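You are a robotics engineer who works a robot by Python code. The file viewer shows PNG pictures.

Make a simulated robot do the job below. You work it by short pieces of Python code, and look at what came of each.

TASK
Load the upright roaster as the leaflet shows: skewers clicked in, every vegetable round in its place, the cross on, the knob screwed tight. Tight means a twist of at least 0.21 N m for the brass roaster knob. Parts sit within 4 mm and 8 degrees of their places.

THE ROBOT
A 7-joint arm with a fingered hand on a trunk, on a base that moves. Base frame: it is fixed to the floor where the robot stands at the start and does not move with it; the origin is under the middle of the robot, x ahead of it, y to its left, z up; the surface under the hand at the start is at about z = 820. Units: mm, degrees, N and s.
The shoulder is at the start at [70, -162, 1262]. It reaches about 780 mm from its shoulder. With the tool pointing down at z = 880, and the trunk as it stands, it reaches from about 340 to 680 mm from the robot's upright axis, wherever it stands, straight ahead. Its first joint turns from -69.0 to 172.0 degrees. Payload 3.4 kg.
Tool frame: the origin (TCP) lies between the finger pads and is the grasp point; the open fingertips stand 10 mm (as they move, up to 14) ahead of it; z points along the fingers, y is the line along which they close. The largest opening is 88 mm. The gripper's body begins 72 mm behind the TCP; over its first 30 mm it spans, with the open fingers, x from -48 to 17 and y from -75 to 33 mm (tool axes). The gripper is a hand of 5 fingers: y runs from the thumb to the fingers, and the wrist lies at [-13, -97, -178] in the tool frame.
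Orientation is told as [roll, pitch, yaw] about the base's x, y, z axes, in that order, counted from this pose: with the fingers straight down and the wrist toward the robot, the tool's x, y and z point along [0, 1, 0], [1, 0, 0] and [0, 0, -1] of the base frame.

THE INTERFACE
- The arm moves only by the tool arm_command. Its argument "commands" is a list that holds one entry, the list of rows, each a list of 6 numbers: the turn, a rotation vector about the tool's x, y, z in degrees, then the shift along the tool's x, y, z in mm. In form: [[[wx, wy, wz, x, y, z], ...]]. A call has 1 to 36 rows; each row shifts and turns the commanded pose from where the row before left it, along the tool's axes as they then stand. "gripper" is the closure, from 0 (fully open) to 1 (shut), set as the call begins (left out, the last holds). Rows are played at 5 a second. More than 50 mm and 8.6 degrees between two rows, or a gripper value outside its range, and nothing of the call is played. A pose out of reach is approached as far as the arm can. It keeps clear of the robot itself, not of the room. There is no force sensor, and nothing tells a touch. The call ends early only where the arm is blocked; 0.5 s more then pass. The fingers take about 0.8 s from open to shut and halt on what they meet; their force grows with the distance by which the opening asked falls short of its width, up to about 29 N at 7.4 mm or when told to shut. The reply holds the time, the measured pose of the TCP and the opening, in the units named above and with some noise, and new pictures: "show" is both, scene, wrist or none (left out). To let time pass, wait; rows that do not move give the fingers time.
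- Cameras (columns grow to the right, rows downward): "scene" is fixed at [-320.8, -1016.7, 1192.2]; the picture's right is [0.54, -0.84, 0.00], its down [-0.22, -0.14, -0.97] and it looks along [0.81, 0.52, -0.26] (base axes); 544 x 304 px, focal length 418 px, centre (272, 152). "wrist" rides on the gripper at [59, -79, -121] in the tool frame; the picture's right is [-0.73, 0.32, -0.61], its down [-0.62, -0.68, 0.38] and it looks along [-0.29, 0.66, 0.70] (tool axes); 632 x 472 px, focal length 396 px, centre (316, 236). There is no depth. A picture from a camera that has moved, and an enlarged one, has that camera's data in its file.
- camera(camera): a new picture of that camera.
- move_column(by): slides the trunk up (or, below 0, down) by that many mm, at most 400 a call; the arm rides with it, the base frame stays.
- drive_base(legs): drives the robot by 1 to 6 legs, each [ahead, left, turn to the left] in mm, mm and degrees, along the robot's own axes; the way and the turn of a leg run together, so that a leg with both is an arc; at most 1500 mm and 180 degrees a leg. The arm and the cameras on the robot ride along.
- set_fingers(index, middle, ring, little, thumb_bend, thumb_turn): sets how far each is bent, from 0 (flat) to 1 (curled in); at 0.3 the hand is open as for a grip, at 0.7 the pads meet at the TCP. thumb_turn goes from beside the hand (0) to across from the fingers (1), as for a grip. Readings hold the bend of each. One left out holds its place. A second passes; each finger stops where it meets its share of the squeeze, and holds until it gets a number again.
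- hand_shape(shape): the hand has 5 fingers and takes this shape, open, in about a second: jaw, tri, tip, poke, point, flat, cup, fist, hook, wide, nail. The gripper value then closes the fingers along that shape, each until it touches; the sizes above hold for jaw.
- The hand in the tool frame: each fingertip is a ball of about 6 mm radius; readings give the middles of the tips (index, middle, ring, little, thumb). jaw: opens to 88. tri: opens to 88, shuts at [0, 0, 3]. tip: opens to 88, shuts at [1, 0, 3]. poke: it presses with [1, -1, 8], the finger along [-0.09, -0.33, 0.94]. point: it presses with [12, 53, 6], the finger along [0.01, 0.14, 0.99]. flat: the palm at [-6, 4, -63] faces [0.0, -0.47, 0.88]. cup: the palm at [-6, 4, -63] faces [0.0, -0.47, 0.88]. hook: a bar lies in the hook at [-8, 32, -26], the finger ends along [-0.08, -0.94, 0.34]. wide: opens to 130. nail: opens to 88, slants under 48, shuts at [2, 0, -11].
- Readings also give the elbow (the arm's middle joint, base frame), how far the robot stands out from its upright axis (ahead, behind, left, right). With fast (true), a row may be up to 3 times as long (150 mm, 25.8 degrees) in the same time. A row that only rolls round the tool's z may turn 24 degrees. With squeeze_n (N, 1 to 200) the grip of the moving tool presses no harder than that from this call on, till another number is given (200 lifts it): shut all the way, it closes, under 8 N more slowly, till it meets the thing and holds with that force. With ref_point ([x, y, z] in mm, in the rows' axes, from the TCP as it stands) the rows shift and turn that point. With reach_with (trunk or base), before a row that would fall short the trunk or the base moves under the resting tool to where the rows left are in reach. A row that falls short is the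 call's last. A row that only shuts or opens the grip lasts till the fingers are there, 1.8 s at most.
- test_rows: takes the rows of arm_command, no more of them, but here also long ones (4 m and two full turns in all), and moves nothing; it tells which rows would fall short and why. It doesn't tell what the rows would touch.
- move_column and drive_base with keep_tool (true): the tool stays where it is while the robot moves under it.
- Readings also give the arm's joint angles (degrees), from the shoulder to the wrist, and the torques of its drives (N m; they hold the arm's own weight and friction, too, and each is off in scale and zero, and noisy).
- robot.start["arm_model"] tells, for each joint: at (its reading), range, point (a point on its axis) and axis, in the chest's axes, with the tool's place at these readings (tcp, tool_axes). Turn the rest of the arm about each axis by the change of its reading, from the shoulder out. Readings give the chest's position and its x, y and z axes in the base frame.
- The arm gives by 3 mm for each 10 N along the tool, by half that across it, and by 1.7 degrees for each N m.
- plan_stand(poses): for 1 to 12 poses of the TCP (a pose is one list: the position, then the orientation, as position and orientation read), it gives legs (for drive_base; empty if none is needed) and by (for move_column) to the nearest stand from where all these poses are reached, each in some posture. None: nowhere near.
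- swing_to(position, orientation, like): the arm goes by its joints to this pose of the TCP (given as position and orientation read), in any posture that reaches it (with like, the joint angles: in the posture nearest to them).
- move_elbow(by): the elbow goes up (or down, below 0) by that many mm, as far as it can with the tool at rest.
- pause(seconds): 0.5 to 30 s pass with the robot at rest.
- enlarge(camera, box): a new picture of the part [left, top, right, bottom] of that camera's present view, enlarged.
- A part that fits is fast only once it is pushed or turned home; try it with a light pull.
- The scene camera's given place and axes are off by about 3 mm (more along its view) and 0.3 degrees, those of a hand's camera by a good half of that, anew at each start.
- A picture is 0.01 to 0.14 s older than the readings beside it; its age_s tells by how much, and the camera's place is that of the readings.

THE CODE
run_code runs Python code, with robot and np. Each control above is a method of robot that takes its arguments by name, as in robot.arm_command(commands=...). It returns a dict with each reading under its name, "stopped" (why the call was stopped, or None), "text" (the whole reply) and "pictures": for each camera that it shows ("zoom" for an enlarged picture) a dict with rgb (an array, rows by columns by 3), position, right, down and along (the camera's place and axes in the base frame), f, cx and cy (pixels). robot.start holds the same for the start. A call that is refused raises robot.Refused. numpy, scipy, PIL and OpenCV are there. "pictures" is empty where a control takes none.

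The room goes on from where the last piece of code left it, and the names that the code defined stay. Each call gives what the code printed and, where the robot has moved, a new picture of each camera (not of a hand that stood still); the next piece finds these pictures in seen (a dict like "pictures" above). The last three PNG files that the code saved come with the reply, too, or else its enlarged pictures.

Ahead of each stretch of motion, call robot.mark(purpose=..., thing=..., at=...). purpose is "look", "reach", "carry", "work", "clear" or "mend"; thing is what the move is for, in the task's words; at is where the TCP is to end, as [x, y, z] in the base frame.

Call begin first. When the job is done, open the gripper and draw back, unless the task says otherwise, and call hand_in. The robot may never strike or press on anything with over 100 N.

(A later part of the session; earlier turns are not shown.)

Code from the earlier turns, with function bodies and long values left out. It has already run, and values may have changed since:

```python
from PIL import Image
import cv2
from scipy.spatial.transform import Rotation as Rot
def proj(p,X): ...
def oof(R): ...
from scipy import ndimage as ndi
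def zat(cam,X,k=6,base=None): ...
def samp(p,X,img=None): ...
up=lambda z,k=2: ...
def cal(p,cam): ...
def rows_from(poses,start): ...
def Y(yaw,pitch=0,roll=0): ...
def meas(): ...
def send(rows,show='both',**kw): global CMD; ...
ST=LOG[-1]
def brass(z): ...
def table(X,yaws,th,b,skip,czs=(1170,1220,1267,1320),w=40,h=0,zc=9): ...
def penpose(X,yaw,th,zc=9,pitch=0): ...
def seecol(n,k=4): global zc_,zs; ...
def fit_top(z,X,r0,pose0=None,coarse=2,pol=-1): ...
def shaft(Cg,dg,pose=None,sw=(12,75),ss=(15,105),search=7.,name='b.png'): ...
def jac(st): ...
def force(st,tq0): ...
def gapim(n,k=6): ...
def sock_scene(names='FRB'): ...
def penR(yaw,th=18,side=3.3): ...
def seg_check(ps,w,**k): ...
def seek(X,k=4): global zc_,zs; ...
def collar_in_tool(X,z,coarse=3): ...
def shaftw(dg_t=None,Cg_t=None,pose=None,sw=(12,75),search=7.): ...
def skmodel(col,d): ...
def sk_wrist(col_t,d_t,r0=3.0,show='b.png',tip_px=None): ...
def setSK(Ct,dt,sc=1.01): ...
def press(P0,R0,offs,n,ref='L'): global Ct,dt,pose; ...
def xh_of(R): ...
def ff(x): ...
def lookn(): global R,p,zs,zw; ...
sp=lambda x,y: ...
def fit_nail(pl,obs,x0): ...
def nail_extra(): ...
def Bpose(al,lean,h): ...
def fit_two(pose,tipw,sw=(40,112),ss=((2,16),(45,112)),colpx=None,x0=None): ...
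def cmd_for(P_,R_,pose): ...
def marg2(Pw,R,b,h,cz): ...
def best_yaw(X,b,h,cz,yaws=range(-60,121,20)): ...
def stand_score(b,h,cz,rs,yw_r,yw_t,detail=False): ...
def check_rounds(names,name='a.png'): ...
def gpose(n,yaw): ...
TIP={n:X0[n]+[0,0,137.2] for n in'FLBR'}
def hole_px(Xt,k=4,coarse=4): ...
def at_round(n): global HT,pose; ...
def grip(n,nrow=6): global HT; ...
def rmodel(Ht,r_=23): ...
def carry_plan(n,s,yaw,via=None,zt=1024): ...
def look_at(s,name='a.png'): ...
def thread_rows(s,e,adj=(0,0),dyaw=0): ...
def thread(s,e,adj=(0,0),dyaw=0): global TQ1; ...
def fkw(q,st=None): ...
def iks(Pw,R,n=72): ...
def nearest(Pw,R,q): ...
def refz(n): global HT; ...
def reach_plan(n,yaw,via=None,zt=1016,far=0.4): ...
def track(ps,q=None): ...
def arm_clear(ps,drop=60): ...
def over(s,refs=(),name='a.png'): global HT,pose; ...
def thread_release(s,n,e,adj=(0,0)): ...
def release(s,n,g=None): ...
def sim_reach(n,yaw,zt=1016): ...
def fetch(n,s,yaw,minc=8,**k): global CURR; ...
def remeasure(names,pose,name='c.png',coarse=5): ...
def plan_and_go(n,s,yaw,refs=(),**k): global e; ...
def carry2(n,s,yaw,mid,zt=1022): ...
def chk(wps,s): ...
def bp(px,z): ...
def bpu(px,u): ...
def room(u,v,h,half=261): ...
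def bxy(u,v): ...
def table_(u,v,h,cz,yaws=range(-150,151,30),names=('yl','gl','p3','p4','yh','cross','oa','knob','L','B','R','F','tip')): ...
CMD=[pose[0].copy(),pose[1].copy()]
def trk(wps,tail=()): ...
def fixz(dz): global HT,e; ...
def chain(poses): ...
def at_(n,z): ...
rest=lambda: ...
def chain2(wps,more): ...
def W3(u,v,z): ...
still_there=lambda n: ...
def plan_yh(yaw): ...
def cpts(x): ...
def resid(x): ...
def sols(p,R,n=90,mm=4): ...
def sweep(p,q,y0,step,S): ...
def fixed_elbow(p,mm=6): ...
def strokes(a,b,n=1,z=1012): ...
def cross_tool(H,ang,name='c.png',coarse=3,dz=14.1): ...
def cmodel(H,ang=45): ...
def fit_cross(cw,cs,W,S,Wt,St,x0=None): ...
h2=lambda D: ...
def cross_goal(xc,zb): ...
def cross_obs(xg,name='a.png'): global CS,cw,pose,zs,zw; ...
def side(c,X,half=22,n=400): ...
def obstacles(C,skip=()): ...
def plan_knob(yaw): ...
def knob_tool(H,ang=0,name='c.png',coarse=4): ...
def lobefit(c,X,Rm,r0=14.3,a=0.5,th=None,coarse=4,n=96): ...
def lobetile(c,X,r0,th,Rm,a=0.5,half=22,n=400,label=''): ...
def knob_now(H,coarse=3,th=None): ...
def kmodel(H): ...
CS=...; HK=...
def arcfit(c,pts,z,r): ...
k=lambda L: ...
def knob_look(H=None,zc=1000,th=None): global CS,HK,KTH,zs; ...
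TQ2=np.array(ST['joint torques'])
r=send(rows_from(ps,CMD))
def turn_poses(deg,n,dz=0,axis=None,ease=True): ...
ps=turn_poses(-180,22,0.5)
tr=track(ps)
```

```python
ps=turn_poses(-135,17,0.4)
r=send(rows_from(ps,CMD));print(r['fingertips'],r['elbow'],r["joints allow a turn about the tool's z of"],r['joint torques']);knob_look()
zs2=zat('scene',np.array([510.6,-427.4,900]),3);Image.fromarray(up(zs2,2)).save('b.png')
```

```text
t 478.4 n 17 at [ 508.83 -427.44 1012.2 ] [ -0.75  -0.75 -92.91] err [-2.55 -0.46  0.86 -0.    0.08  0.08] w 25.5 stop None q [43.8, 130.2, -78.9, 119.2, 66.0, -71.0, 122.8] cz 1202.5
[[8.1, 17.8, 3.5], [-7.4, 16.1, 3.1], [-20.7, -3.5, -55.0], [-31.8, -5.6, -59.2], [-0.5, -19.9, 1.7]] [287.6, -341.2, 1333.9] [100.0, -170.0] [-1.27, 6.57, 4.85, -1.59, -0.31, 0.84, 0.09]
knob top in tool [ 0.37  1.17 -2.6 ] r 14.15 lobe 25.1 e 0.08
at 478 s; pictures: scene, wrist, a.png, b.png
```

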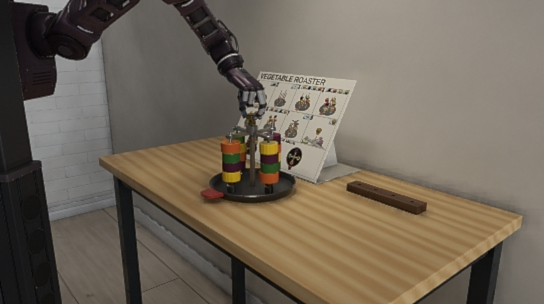

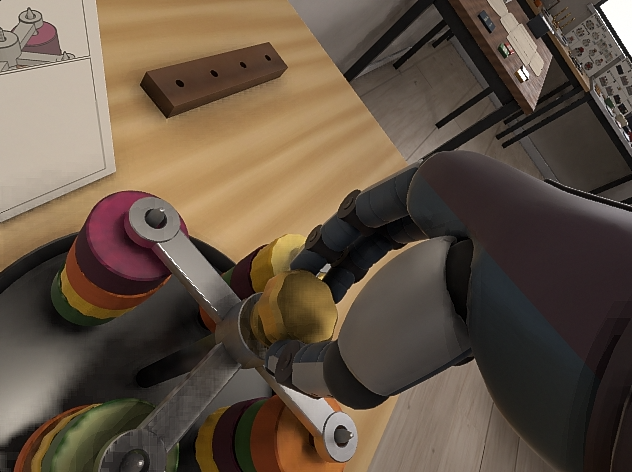

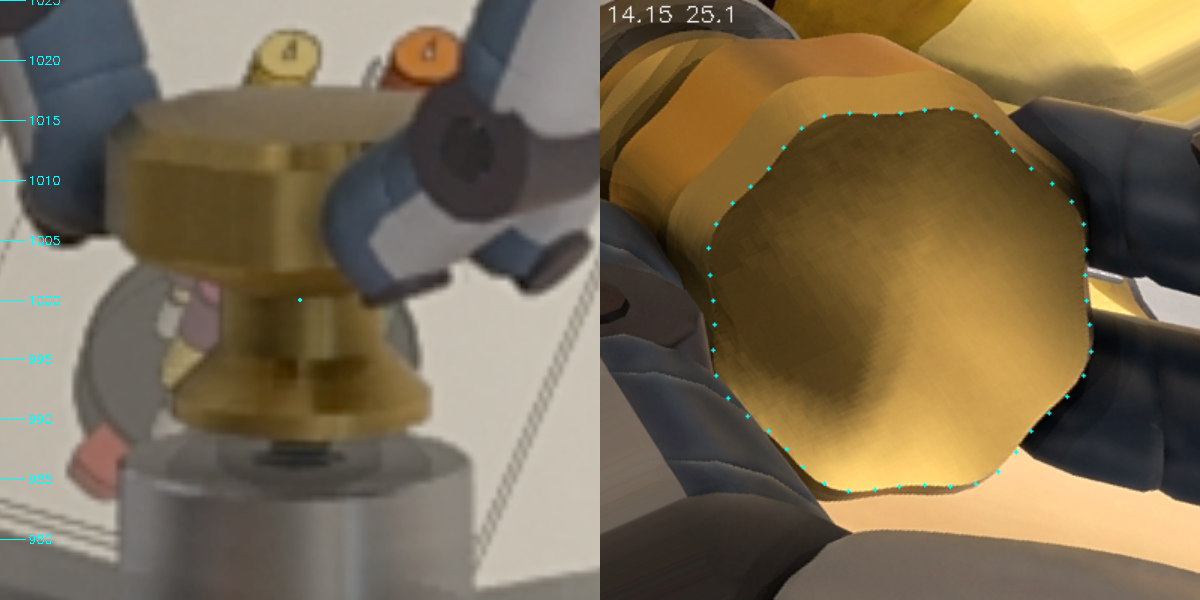

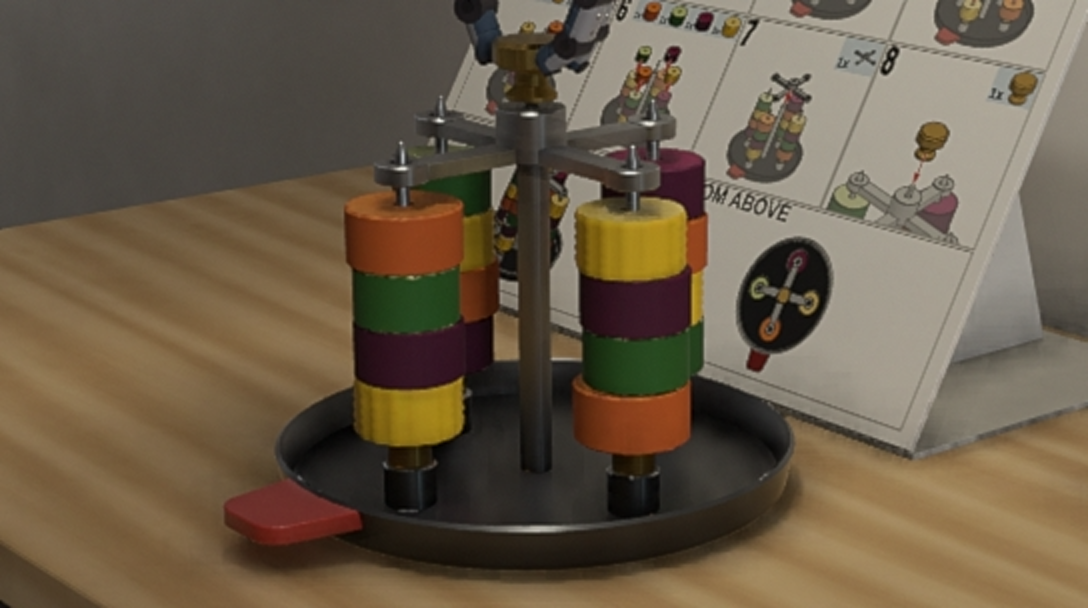

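```python
def foot_z():
    """height of the lower front edge of the knob's foot, from the scene close-up"""
    X=np.array([510.6,-427.4,990.]);a=(X-CS['position'])*[1,1,0];a/=np.linalg.norm(a);s=np.cross([0,0,1],a)
    zz=np.arange(984,994,0.05);P_=X*[1,1,0]-a*10.8+zz[:,None,None]*[0,0,1]+np.linspace(-2.5,2.5,11)[None,:,None]*s
    I=samp(CS,P_).mean(1);yv=(I[:,0]-I[:,2])/(I.sum(1)+30);lo,hi=np.percentile(yv,10),np.percentile(yv,90);i=np.argmax(yv>(lo+hi)/2);return round(float(zz[i]),2)
FZ=[foot_z()];print(FZ)
AX=np.r_[(CMD[0]+CMD[1]@[1.14,0.13,3])[:2],0];print(AX)
ps=turn_poses(-90,12,0.25,axis=AX+[0,0,1010]);ps=[(P_+np.array([-0.5,-0.6,0])*min(1,(i+1)/4),R_) for i,(P_,R_) in enumerate(ps)]
back=[(ps[-1][0],Y(y)) for y in(-138,-93,-48,-3,42)]
t=robot.test_rows(commands=[rows_from(ps+back,CMD)])['text'].split('\n')[0];print(t)
for (P_,R_),(q,el) in list(zip(ps,track(ps)))[1::2]:print(oof(R_)[2].round(),q.round(),el.round())
```

```text
[990.25]
[ 512.48 -427.21    0.  ]
every row is in reach
-106.0 [ 42. 126. -76. 114.  72. -78. 130.] [ 305. -345. 1326.]
-122.0 [ 30. 124. -69. 108.  84. -80. 140.] [ 340. -335. 1339.]
-138.0 [ 20. 123. -64. 100.  97. -81. 148.] [ 368. -326. 1344.]
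-154.0 [  7. 123. -60.  92. 112. -80. 152.] [ 399. -312. 1349.]
-170.0 [ -4. 123. -58.  83. 128. -80. 155.] [ 425. -299. 1348.]
177.0 [-15. 124. -59.  76. 144. -81. 154.] [ 450. -285. 1344.]
at 478 s; pictures: scene, wrist
```

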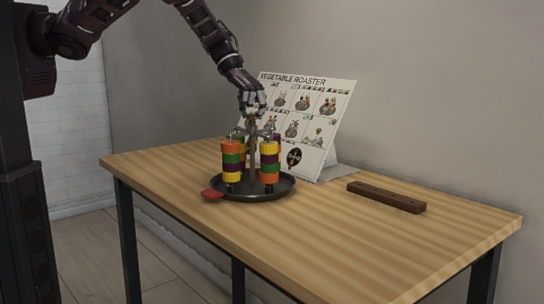

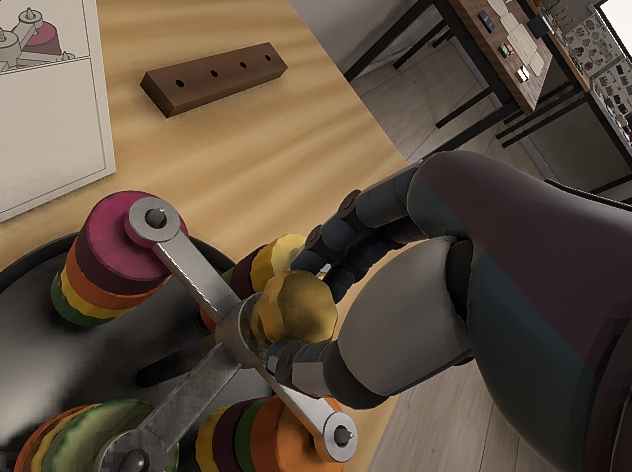

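```python
ps=turn_poses(-39,5,0.1,axis=AX+[0,0,1010],ease=False);ps=[(P_+np.array([-0.5,-0.6,0])*min(1,(i+1)/4),R_) for i,(P_,R_) in enumerate(ps)]
r=send(rows_from(ps,CMD));print(r['fingertips'],r['elbow'],r["joints allow a turn about the tool's z of"],r['joint torques']);knob_look();FZ.append(foot_z());print(FZ)
```

```text
t 480.0 n 5 at [ 508.83 -427.31 1011.38] [  -0.6    -0.9  -131.75] err [-2.45 -0.37  0.14 -0.17  0.06  0.24] w 24.3 stop None q [18.5, 124.8, -64.6, 104.3, 94.2, -76.6, 145.7] cz 1203.7
[[6.9, 18.0, 4.0], [-7.4, 16.1, 3.1], [-20.7, -3.5, -55.0], [-31.8, -5.6, -59.2], [-0.1, -20.8, 1.7]] [369.5, -320.4, 1354.1] [60.0, -200.0] [0.6, 11.07, 2.9, -3.1, -0.63, 0.75, 0.11]
knob top in tool [ 0.14  1.25 -2.6 ] r 14.16 lobe 25.3 e 0.12
[990.25, 990.4]
at 480 s; pictures: scene, wrist, a.png
```

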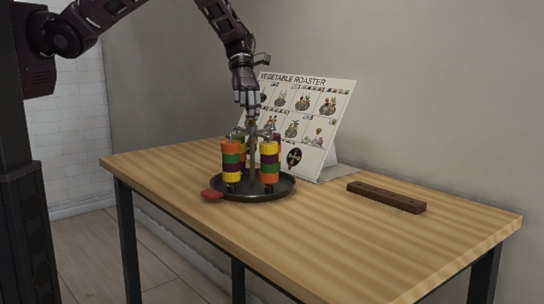

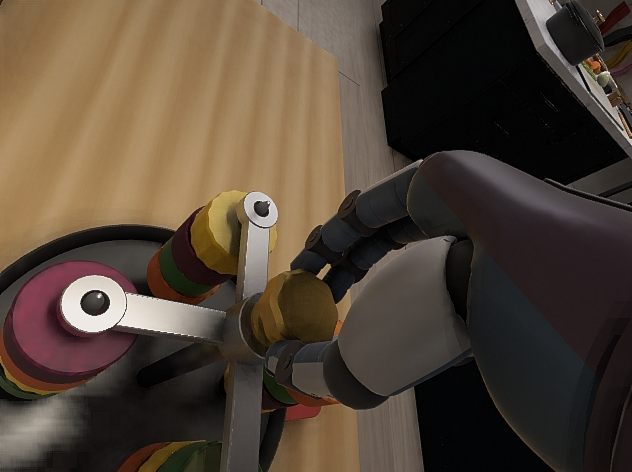

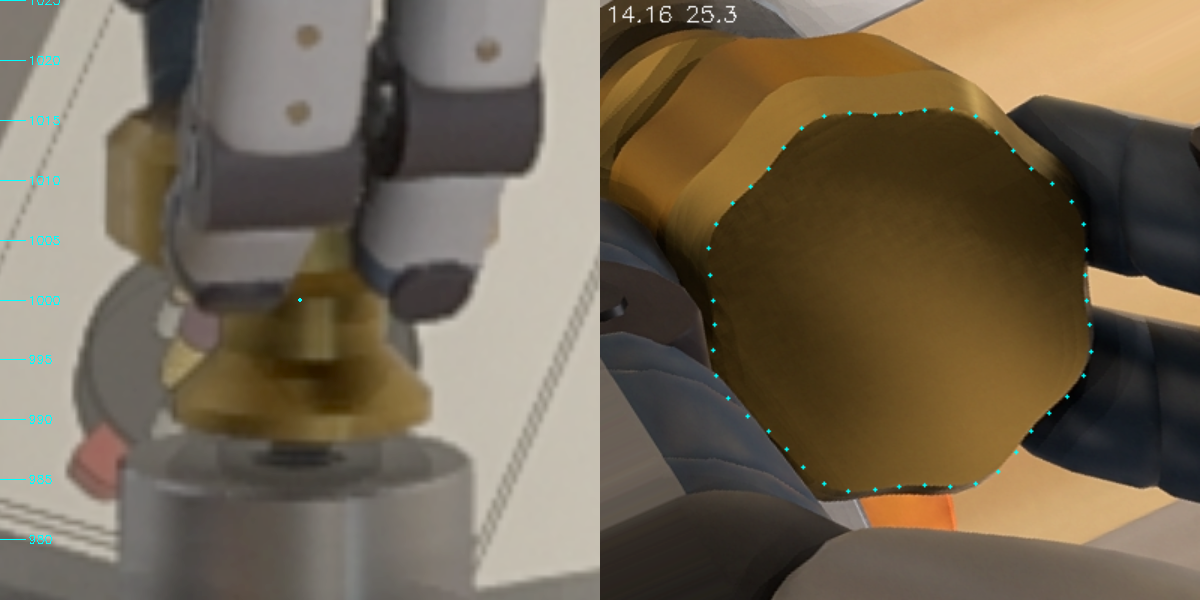

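```python
TURN=174.
def roll_rows(deg,vmax,a=None):
    n=int(np.ceil(abs(deg)/vmax+0.8));w=np.ones(n);w[0]=w[-1]=0.6;w*=abs(deg)/w.sum();return [[0,0,float(-np.sign(deg)*x),0,0,0] for x in w]
def wind_back(P_goal,yaw_goal,g=0.41):
    y0=oof(CMD[1])[2];y0=y0-360 if y0>100 else y0
    first=rows_from([(P_goal,Y(y0+4))],CMD);rows=[[0]*6]+first+roll_rows(yaw_goal-y0-4,23.9)
    t=robot.test_rows(commands=[rows+roll_rows(-180,24)])['text'].split('\n')[0]
    if not t.startswith('every'):print(t);return None
    r=send(rows,gripper=g);print(r['elbow'],r["joints allow a turn about the tool's z of"]);return r
r=wind_back(np.array([512.3,-427.7,1014.0]),48)
knob_look(np.array([0.5,0,-2.6]))
```

```text
t 484.3 n 11 at [ 512.75 -426.84 1013.47] [-0.15  0.11 47.99] err [ 0.45  0.86 -0.53 -0.18 -0.04 -0.01] w 52.1 stop None q [34.2, 127.4, -96.5, 80.3, 4.9, 61.0, 63.1] cz 1203.9
[310.2, -340.2, 1341.4] [240.0, -20.0]
knob top in tool [ 0.66 -1.43 -2.6 ] r 13.97 lobe 25.5 e 0.03
at 484 s; pictures: scene, wrist, a.png
```

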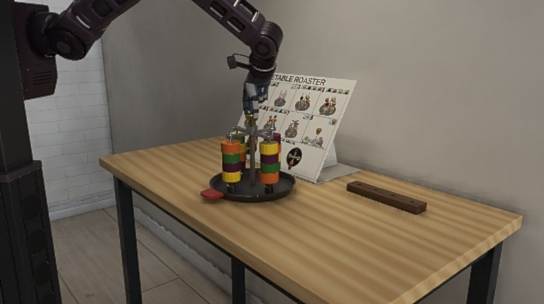

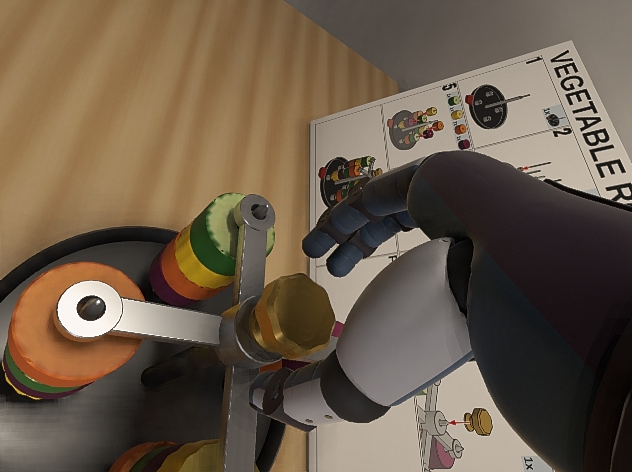

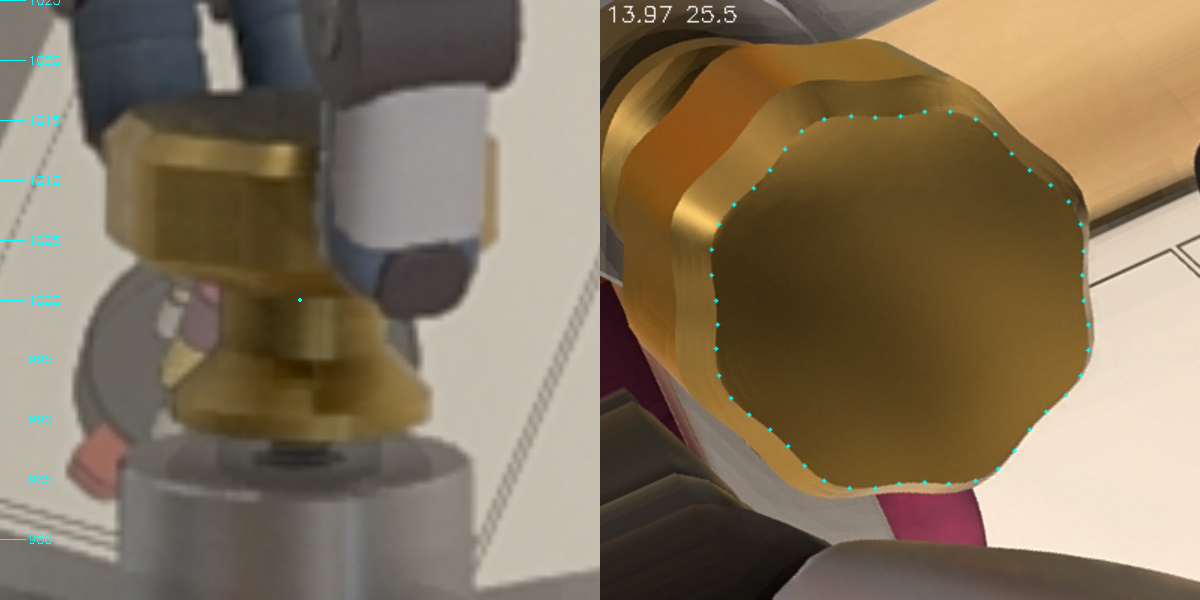

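```python
ps=[(CMD[0],Y(y)) for y in np.arange(44,-190,-4)];tr=track(ps)
for (P_,R_),(q,el) in list(zip(ps,tr))[2::4]:print(oof(R_)[2].round(),q.round(),el.round())
for d in(180,225):print(d,robot.test_rows(commands=[roll_rows(-d,24)+roll_rows(d,24)+roll_rows(-d,24)])['text'].split('\n')[0])
```

```text
36.0 [ 36. 130. -98.  85.   8.  53.  70.] [ 298. -336. 1345.]
20.0 [ 33. 134. -99.  93.  17.  40.  74.] [ 291. -326. 1363.]
4.0 [ 34. 137. -99. 101.  20.  26.  83.] [ 277. -319. 1374.]
-12.0 [ 32. 140. -97. 108.  28.  12.  89.] [ 273. -312. 1385.]
-28.0 [ 33. 141. -95. 115.  42.  -4.  88.] [ 270. -308. 1389.]
-44.0 [ 34. 141. -91. 119.  46. -20.  98.] [ 268. -310. 1386.]
-60.0 [ 34. 139. -86. 121.  53. -35. 107.] [ 274. -314. 1381.]
-76.0 [ 34. 136. -82. 121.  60. -48. 116.] [ 289. -319. 1374.]
-92.0 [ 31. 132. -76. 118.  69. -59. 125.] [ 308. -323. 1368.]
-108.0 [ 28. 129. -72. 113.  78. -68. 134.] [ 330. -324. 1362.]
-124.0 [ 23. 126. -67. 107.  89. -74. 141.] [ 352. -323. 1356.]
-140.0 [ 17. 124. -63.  99.  99. -79. 148.] [ 372. -320. 1351.]
-156.0 [  7. 123. -60.  91. 113. -80. 153.] [ 398. -310. 1352.]
-172.0 [ -4. 123. -59.  83. 129. -80. 155.] [ 424. -298. 1350.]
172.0 [-17. 124. -60.  75. 149. -81. 155.] [ 454. -282. 1344.]
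180 every row is in reach
225 every row is in reach
at 484 s; pictures: scene, wrist
```

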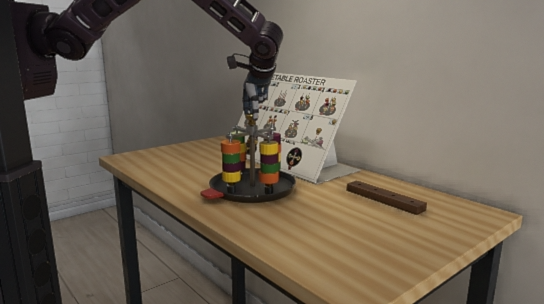

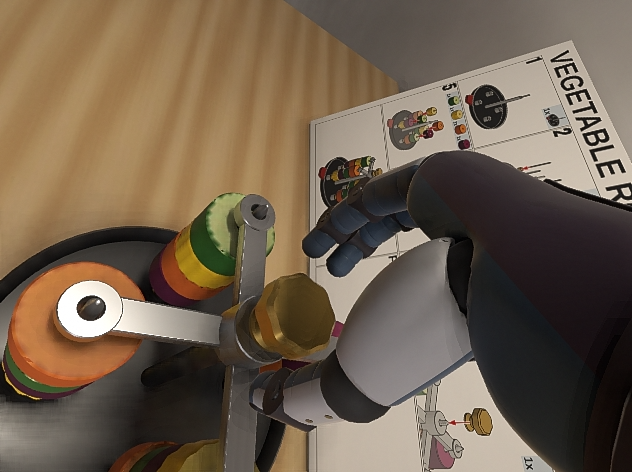

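```python
def stroke(deg,shift=None,sq=10,v=12,idle=4):
    global TURN
    rows=([[0]*6] if shift is None else rows_from([(np.array(shift,float),CMD[1])],CMD))+[[0]*6]*idle+roll_rows(-deg,v)
    t=robot.test_rows(commands=[rows])['text'].split('\n')[0]
    if not t.startswith('every'):print(t);return None
    r=send(rows,gripper=1.0,squeeze_n=sq);TURN+=deg;print('turned',TURN,r['fingertips'],r['elbow'],r['joint torques']);return r
def roaster_look(name='b.png'):
    z=zat('scene',np.array([510.6,-427.4,985]),6);c=cal(z,'scene');im=up(z,2)
    for k in 'FLBR':cv2.drawMarker(im,tuple(int(round(v)) for v in (proj(c,TIP[k])+[0.27,1.66])*2-0.5),(0,255,255),0,9)
    Image.fromarray(im).save(name)
r=stroke(180,shift=[511.25,-428.05,1013.4]);knob_look();roaster_look()
```

```text
t 488.8 n 21 at [ 510.05 -426.71 1011.85] [  -0.41   -0.12 -132.44] err [-1.2   1.34 -1.55  0.18  0.38 -0.44] w 24.1 stop None q [10.1, 128.2, -63.3, 104.5, 99.6, -69.4, 144.8] cz 1202.9
turned 354.0 [[7.0, 18.5, 4.2], [-7.9, 16.7, 2.0], [-20.3, -4.1, -55.6], [-30.6, -4.7, -58.9], [0.6, -20.0, 2.2]] [380.2, -301.9, 1373.5] [1.1, 11.87, 2.79, -3.28, -0.29, 0.11, -0.03]
knob top in tool [ 0.26  0.46 -2.6 ] r 14.09 lobe 32.3 e 0.07
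at 489 s; pictures: scene, wrist, a.png, b.png
```

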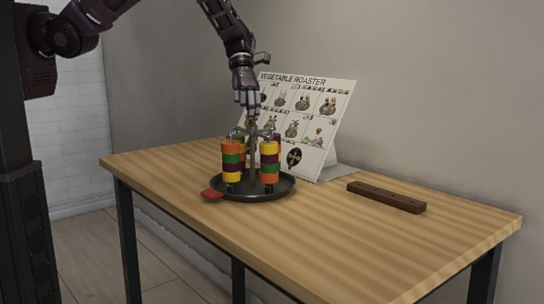

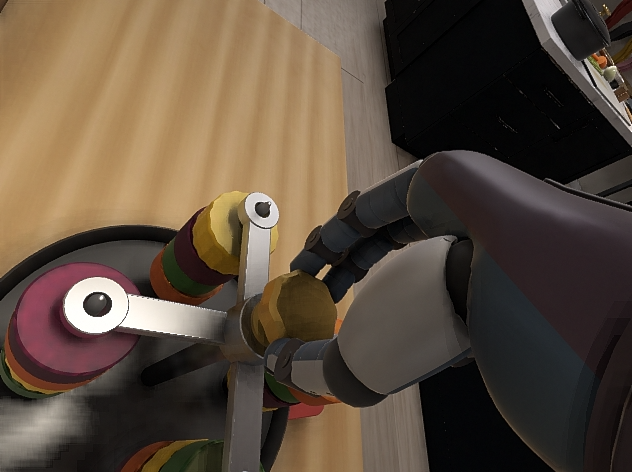

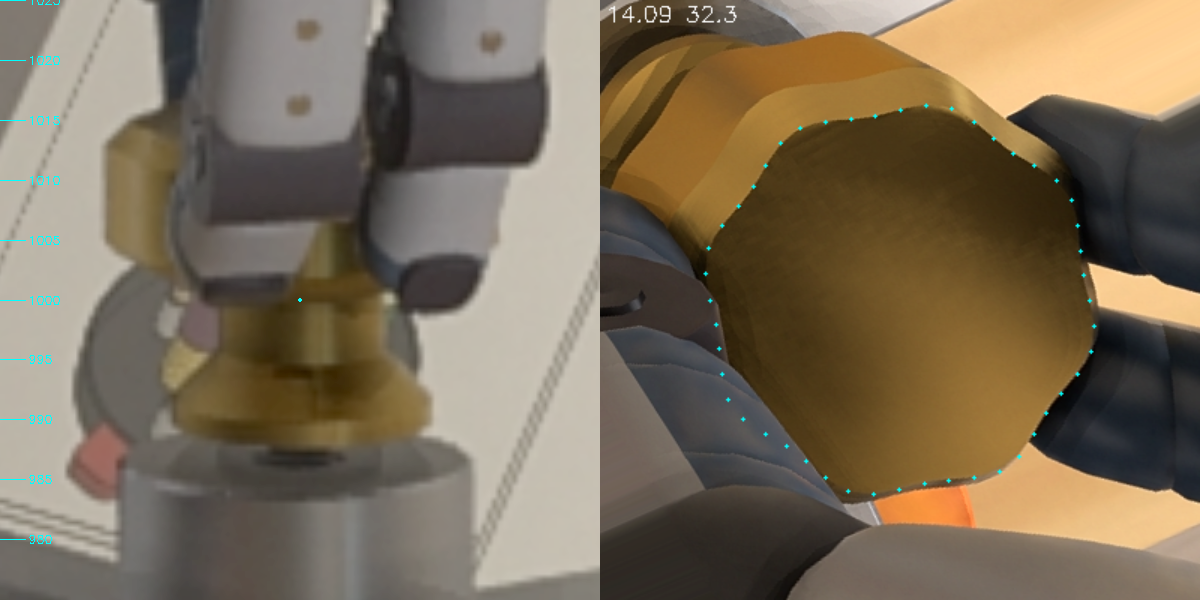

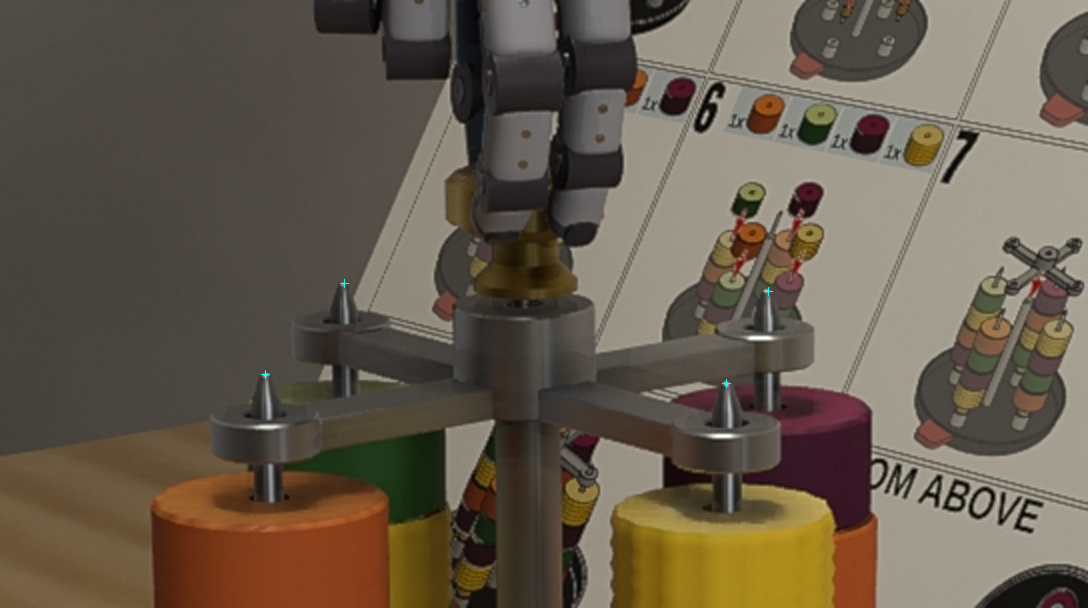

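```python
def knob_edge():
    """row (12 px per mm) of the foot's lower front edge in the scene close-up; the seat is at about 487"""
    im=side(CS,np.array([510.6,-427.4,1000.]),25,600).astype(float);b=im[:,285:315].mean(1);yv=b[:,0]-b[:,2]
    y=np.arange(415,505);g=-np.gradient(ndi.gaussian_filter1d(yv,2))[y];g=g*(yv[y+12]<0.5*yv[y-12]);return int(y[g.argmax()])
EDGE=[(TURN,knob_edge())];print(EDGE)
def cycle(deg=187,y1=55,dz=0.5,sq=10):
    global HK
    r=wind_back(CMD[0]-[0,0,dz],y1)
    if r is None or r['stopped']:return False
    HK,r0,th,t2,_=knob_now(np.array([0.5,0,-2.6]))
    if np.abs(HK[:2]).max()>2.5 or abs(r0-14.05)>0.3:print('OFF');return False
    r=stroke(deg,sq=sq)
    if r is None or r['stopped']:return False
    knob_look();EDGE.append((TURN,knob_edge()));print(EDGE[-1]);return True
ok=cycle() and cycle();roaster_look()
```

```text
[(354.0, 448)]
t 492.4 n 11 at [ 510.95 -427.34 1010.87] [-0.15 -0.15 55.3 ] err [-0.3   0.71 -2.03  0.03 -0.21  0.3 ] w 51.6 stop None q [39.9, 125.5, -95.9, 76.4, -3.3, 66.7, 63.0] cz 1203.7
[307.5, -348.5, 1321.6] [250.0, -20.0]
knob top in tool [ 0.4   1.04 -2.6 ] r 14.09 lobe 24.3 e 0.04
t 498.0 n 22 at [ 509.82 -426.77 1010.58] [  -0.38   -0.51 -132.2 ] err [-1.43  1.28 -2.32 -0.12  0.62 -0.2 ] w 24.8 stop None q [9.3, 128.2, -63.1, 104.8, 99.4, -68.9, 145.2] cz 1203.9
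turned 541.0 [[6.7, 17.1, 2.4], [-8.2, 16.8, 2.4], [-20.7, -3.4, -55.0], [-30.4, -4.4, -58.9], [0.1, -19.5, 1.5]] [382.3, -301.9, 1372.0] [0.94, 13.08, 2.27, -4.4, -0.7, -0.29, 0.15]
knob top in tool [ 0.75  0.62 -2.6 ] r 14.04 lobe 27.4 e 0.08
(541.0, 449)
t 501.6 n 11 at [ 509.92 -427.83 1010.85] [-0.16  0.01 55.24] err [-1.33  0.22 -1.55 -0.1  -0.13  0.24] w 53.0 stop None q [41.2, 125.7, -96.0, 76.8, -4.7, 66.4, 63.9] cz 1203.4
[307.1, -346.1, 1319.1] [250.0, -20.0]
knob top in tool [-0.6   1.19 -2.6 ] r 14.07 lobe 20.0 e 0.04
t 507.9 n 22 at [ 509.29 -426.83 1010.33] [  -0.24   -0.28 -132.42] err [-1.96  1.22 -2.07 -0.04  0.36 -0.42] w 24.8 stop None q [8.5, 128.4, -63.0, 104.6, 100.1, -68.1, 145.2] cz 1202.8
turned 728.0 [[6.9, 18.5, 3.1], [-7.8, 16.7, 3.3], [-22.1, -3.1, -54.8], [-30.6, -5.1, -60.3], [-0.3, -19.5, 2.1]] [385.3, -297.9, 1375.3] [2.38, 12.96, 2.68, -3.16, -0.35, 0.22, 0.08]
knob top in tool [ 0.02  0.67 -2.6 ] r 14.06 lobe 22.4 e 0.05
(728.0, 461)
at 508 s; pictures: scene, wrist, a.png, b.png
```

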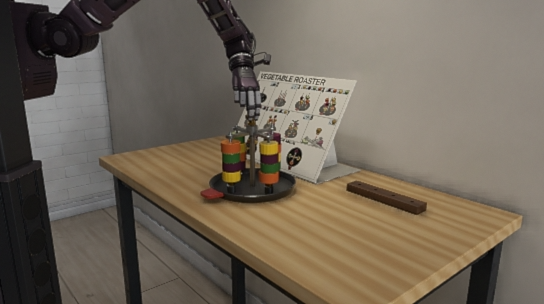

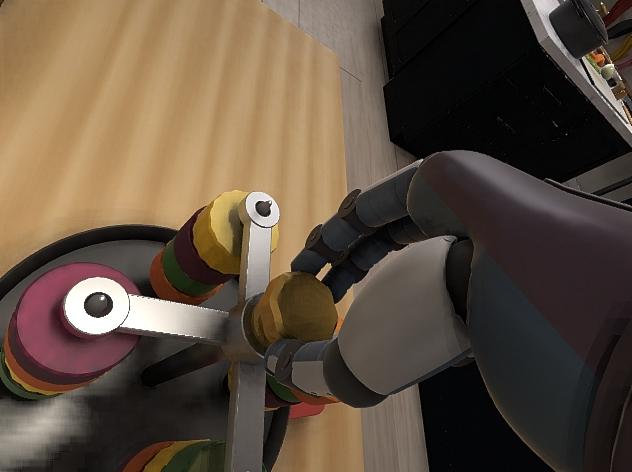

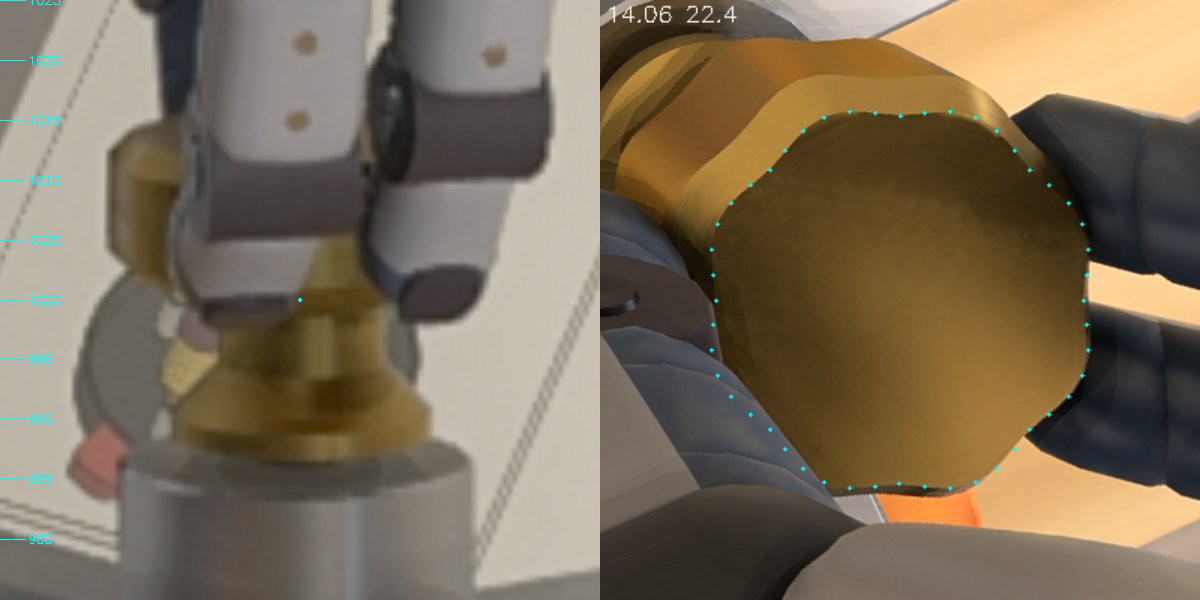

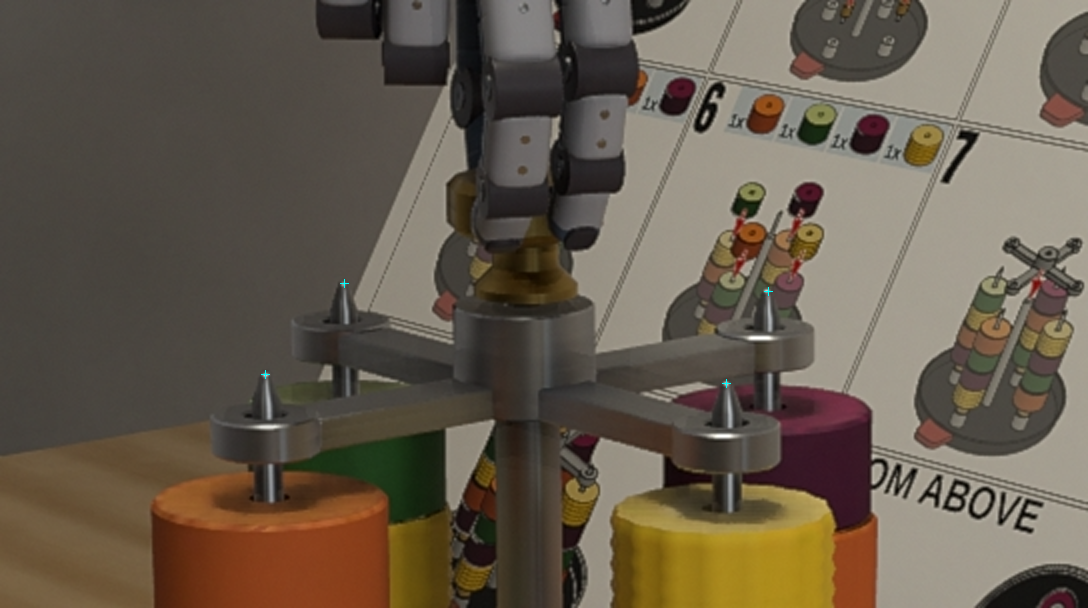

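```python
CMD_=None
ok=cycle(183,51) and cycle(183,51);roaster_look();print(EDGE)
```

```text
t 511.5 n 11 at [ 509.57 -427.95 1009.88] [-0.05 -0.03 51.29] err [-1.68  0.1  -2.02 -0.01 -0.06  0.29] w 52.9 stop None q [41.9, 126.6, -96.7, 78.3, -4.0, 63.7, 66.5] cz 1203.1
[297.5, -350.8, 1320.3] [240.0, -20.0]
knob top in tool [-0.77  2.3  -2.6 ] r 14.26 lobe 17.9 e 0.03
t 517.7 n 22 at [ 509.49 -428.49 1010.42] [  -0.05   -0.26 -132.37] err [-1.76 -0.44 -1.48 -0.16  0.21 -0.37] w 23.8 stop None q [6.1, 129.2, -62.8, 104.7, 101.2, -65.9, 144.9] cz 1202.5
turned 911.0 [[8.3, 16.7, 4.7], [-8.1, 16.6, 3.4], [-20.9, -4.7, -54.9], [-30.4, -3.8, -59.5], [0.0, -20.5, 2.1]] [391.3, -292.4, 1381.1] [1.64, 12.49, 2.82, -3.62, -0.32, 0.03, -0.03]
knob top in tool [-0.54  0.5  -2.6 ] r 14.14 lobe 17.6 e 0.05
(911.0, 466)
t 521.3 n 11 at [ 510.92 -427.96 1010.27] [-0.11 -0.14 51.19] err [-0.33  0.09 -1.13  0.04 -0.17  0.19] w 51.6 stop None q [43.4, 126.8, -96.6, 78.3, -5.6, 63.6, 67.8] cz 1203.0
[297.0, -348.5, 1317.1] [240.0, -20.0]
knob top in tool [ 0.6   1.08 -2.6 ] r 14.08 lobe 13.9 e 0.04
t 527.4 n 22 at [ 509.36 -426.94 1010.34] [  -0.44   -0.04 -132.39] err [-1.89  1.11 -1.06  0.27  0.35 -0.39] w 25.8 stop None q [4.4, 129.6, -62.6, 104.4, 102.6, -64.7, 144.0] cz 1202.5
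turned 1094.0 [[7.5, 18.6, 2.7], [-7.9, 17.7, 2.9], [-21.2, -3.7, -54.8], [-31.1, -5.4, -60.0], [-0.8, -19.8, 1.8]] [396.0, -291.5, 1382.6] [1.58, 12.69, 2.21, -4.34, -0.58, 0.03, 0.03]
knob top in tool [-0.19  0.61 -2.6 ] r 14.05 lobe 16.3 e 0.06
(1094.0, 471)
[(354.0, 448), (541.0, 449), (728.0, 461), (911.0, 466), (1094.0, 471)]
at 527 s; pictures: scene, wrist, a.png, b.png
```

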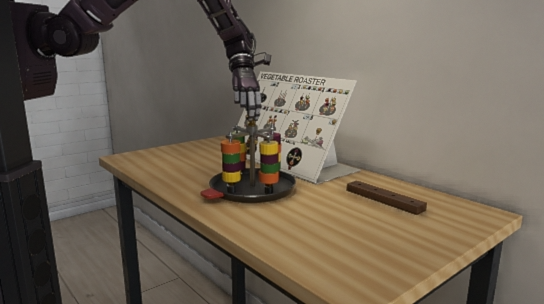

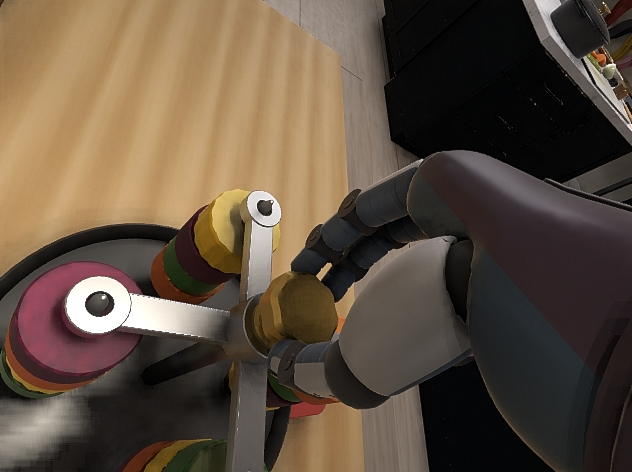

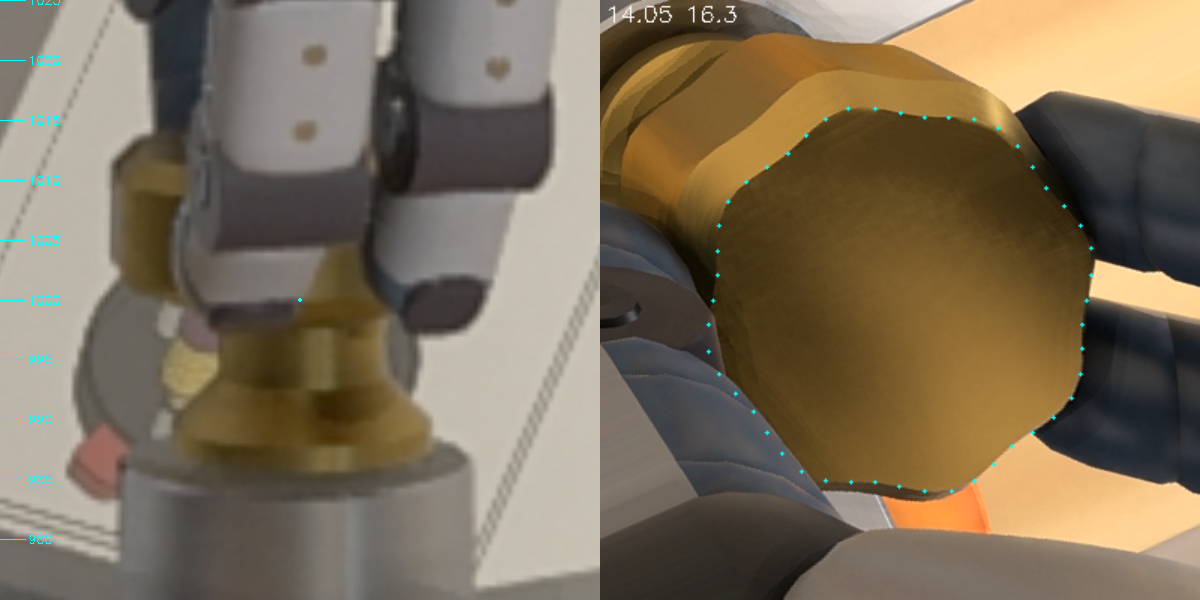

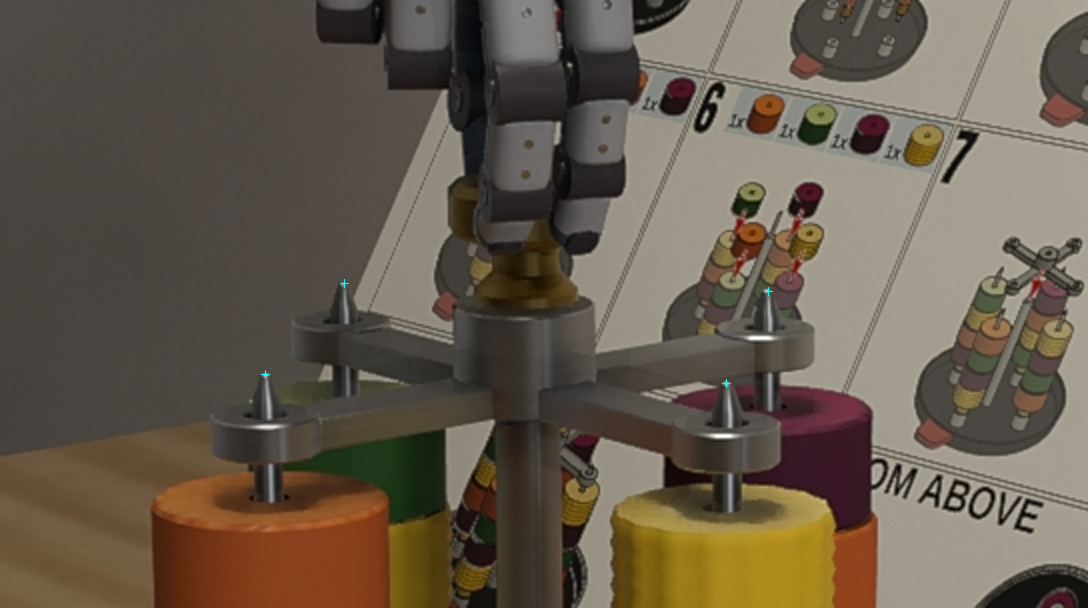

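```python
ok=cycle(176,42);roaster_look();print(EDGE)
```

```text
t 530.8 n 10 at [ 509.63 -427.68 1010.06] [-0.07  0.12 42.22] err [-1.62  0.37 -0.84 -0.14  0.04  0.22] w 52.4 stop None q [44.3, 129.6, -97.4, 83.1, -4.6, 56.5, 74.0] cz 1202.8
[282.4, -341.9, 1324.6] [230.0, -30.0]
knob top in tool [ 0.05  1.17 -2.6 ] r 14.10 lobe 20.8 e 0.04
t 536.6 n 21 at [ 509.79 -426.43 1009.56] [  -0.52   -0.24 -134.6 ] err [-1.46  1.62 -1.33  0.19  0.54 -0.6 ] w 22.6 stop None q [2.0, 129.6, -62.0, 103.3, 105.2, -64.3, 144.4] cz 1203.5
turned 1270.0 [[7.5, 18.3, 3.6], [-8.4, 17.2, 3.7], [-20.3, -3.6, -55.6], [-31.0, -5.6, -58.1], [-1.0, -20.7, 3.3]] [402.3, -287.7, 1378.5] [2.18, 12.59, 2.37, -4.19, -0.42, 0.01, 0.09]
knob top in tool [ 0.13  0.63 -2.6 ] r 13.97 lobe 24.9 e 0.08
(1270.0, 477)
[(354.0, 448), (541.0, 449), (728.0, 461), (911.0, 466), (1094.0, 471), (1270.0, 477)]
at 537 s; pictures: scene, wrist, a.png, b.png
```

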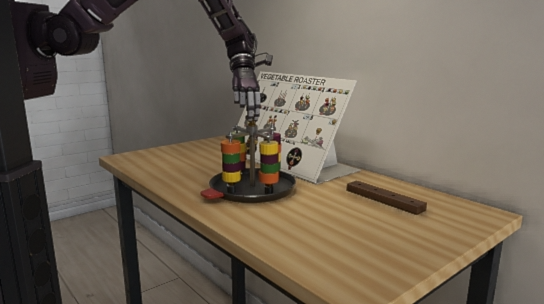

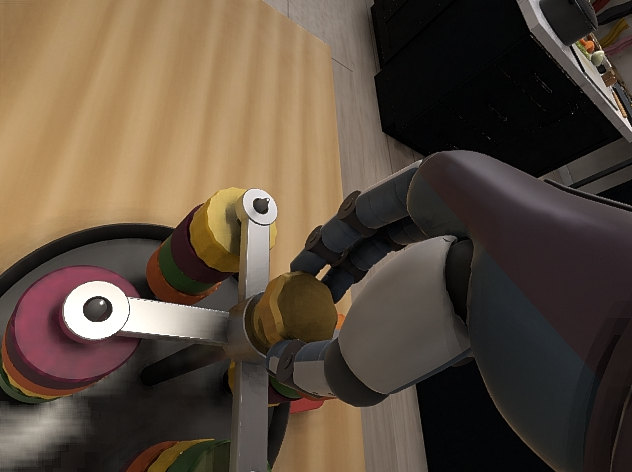

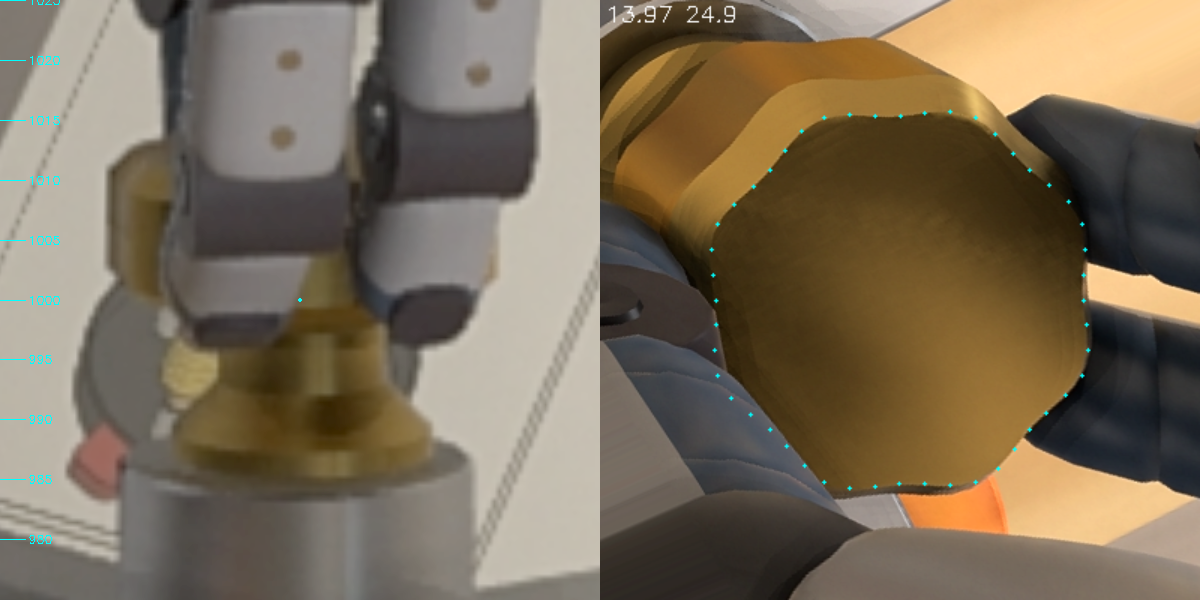

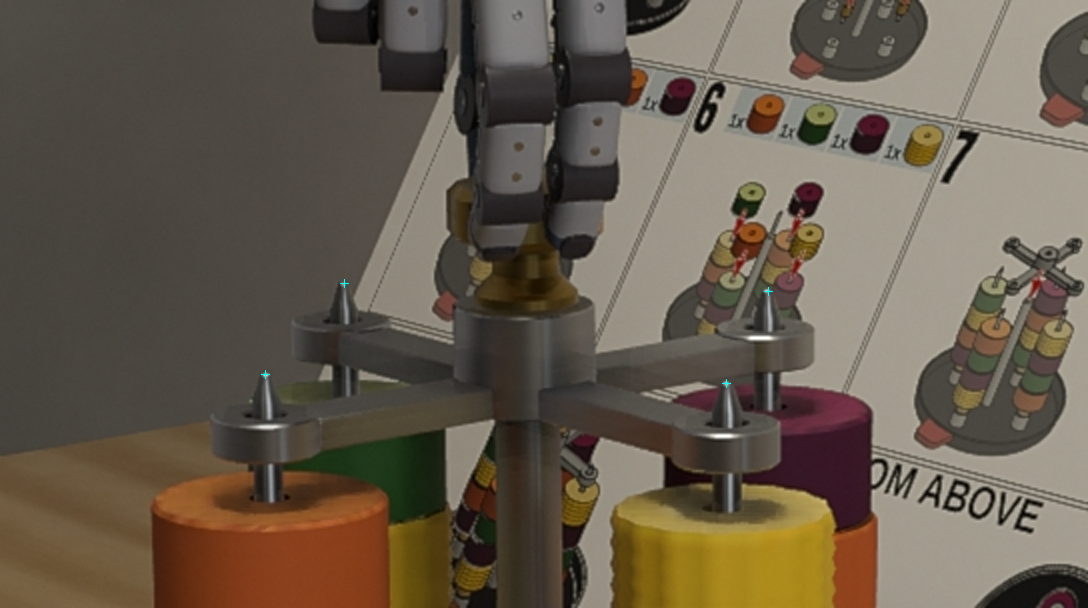

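```python
def jt():
    J,T=jac(ST);return np.array(ST['joint torques'])
ok=cycle(130,46,dz=0.4,sq=12);roaster_look();print(EDGE)
KL=[(oof(meas()[1])[2],KTH,ST['joint torques'],ST['fingertips'])]
```

```text
t 540.2 n 11 at [ 510.98 -428.65 1009.36] [-0.2  -0.1  46.08] err [-0.27 -0.6  -1.14 -0.07 -0.21  0.08] w 53.1 stop None q [46.3, 128.5, -97.0, 81.1, -7.6, 59.6, 73.1] cz 1203.0
[284.7, -345.9, 1317.8] [240.0, -30.0]
knob top in tool [ 0.91  0.57 -2.6 ] r 14.08 lobe 24.2 e 0.04
t 545.2 n 17 at [ 510.44 -428.16 1008.97] [ -0.19   0.15 -84.7 ] err [-0.81 -0.11 -1.53  0.13  0.2  -0.7 ] w 22.7 stop None q [7.3, 138.0, -75.6, 120.4, 63.9, -35.5, 135.3] cz 1203.5
turned 1400.0 [[8.3, 17.4, 3.6], [-7.4, 15.9, 3.5], [-21.0, -4.2, -55.0], [-31.0, -5.0, -59.5], [-1.1, -20.4, 4.3]] [366.1, -274.2, 1414.4] [0.4, 10.31, 1.54, -3.49, -0.28, 0.04, 0.01]
knob top in tool [-0.28  0.05 -2.6 ] r 14.09 lobe 29.5 e 0.06
(1400.0, 491)
[(354.0, 448), (541.0, 449), (728.0, 461), (911.0, 466), (1094.0, 471), (1270.0, 477), (1400.0, 491)]
at 545 s; pictures: scene, wrist, a.png, b.png
```

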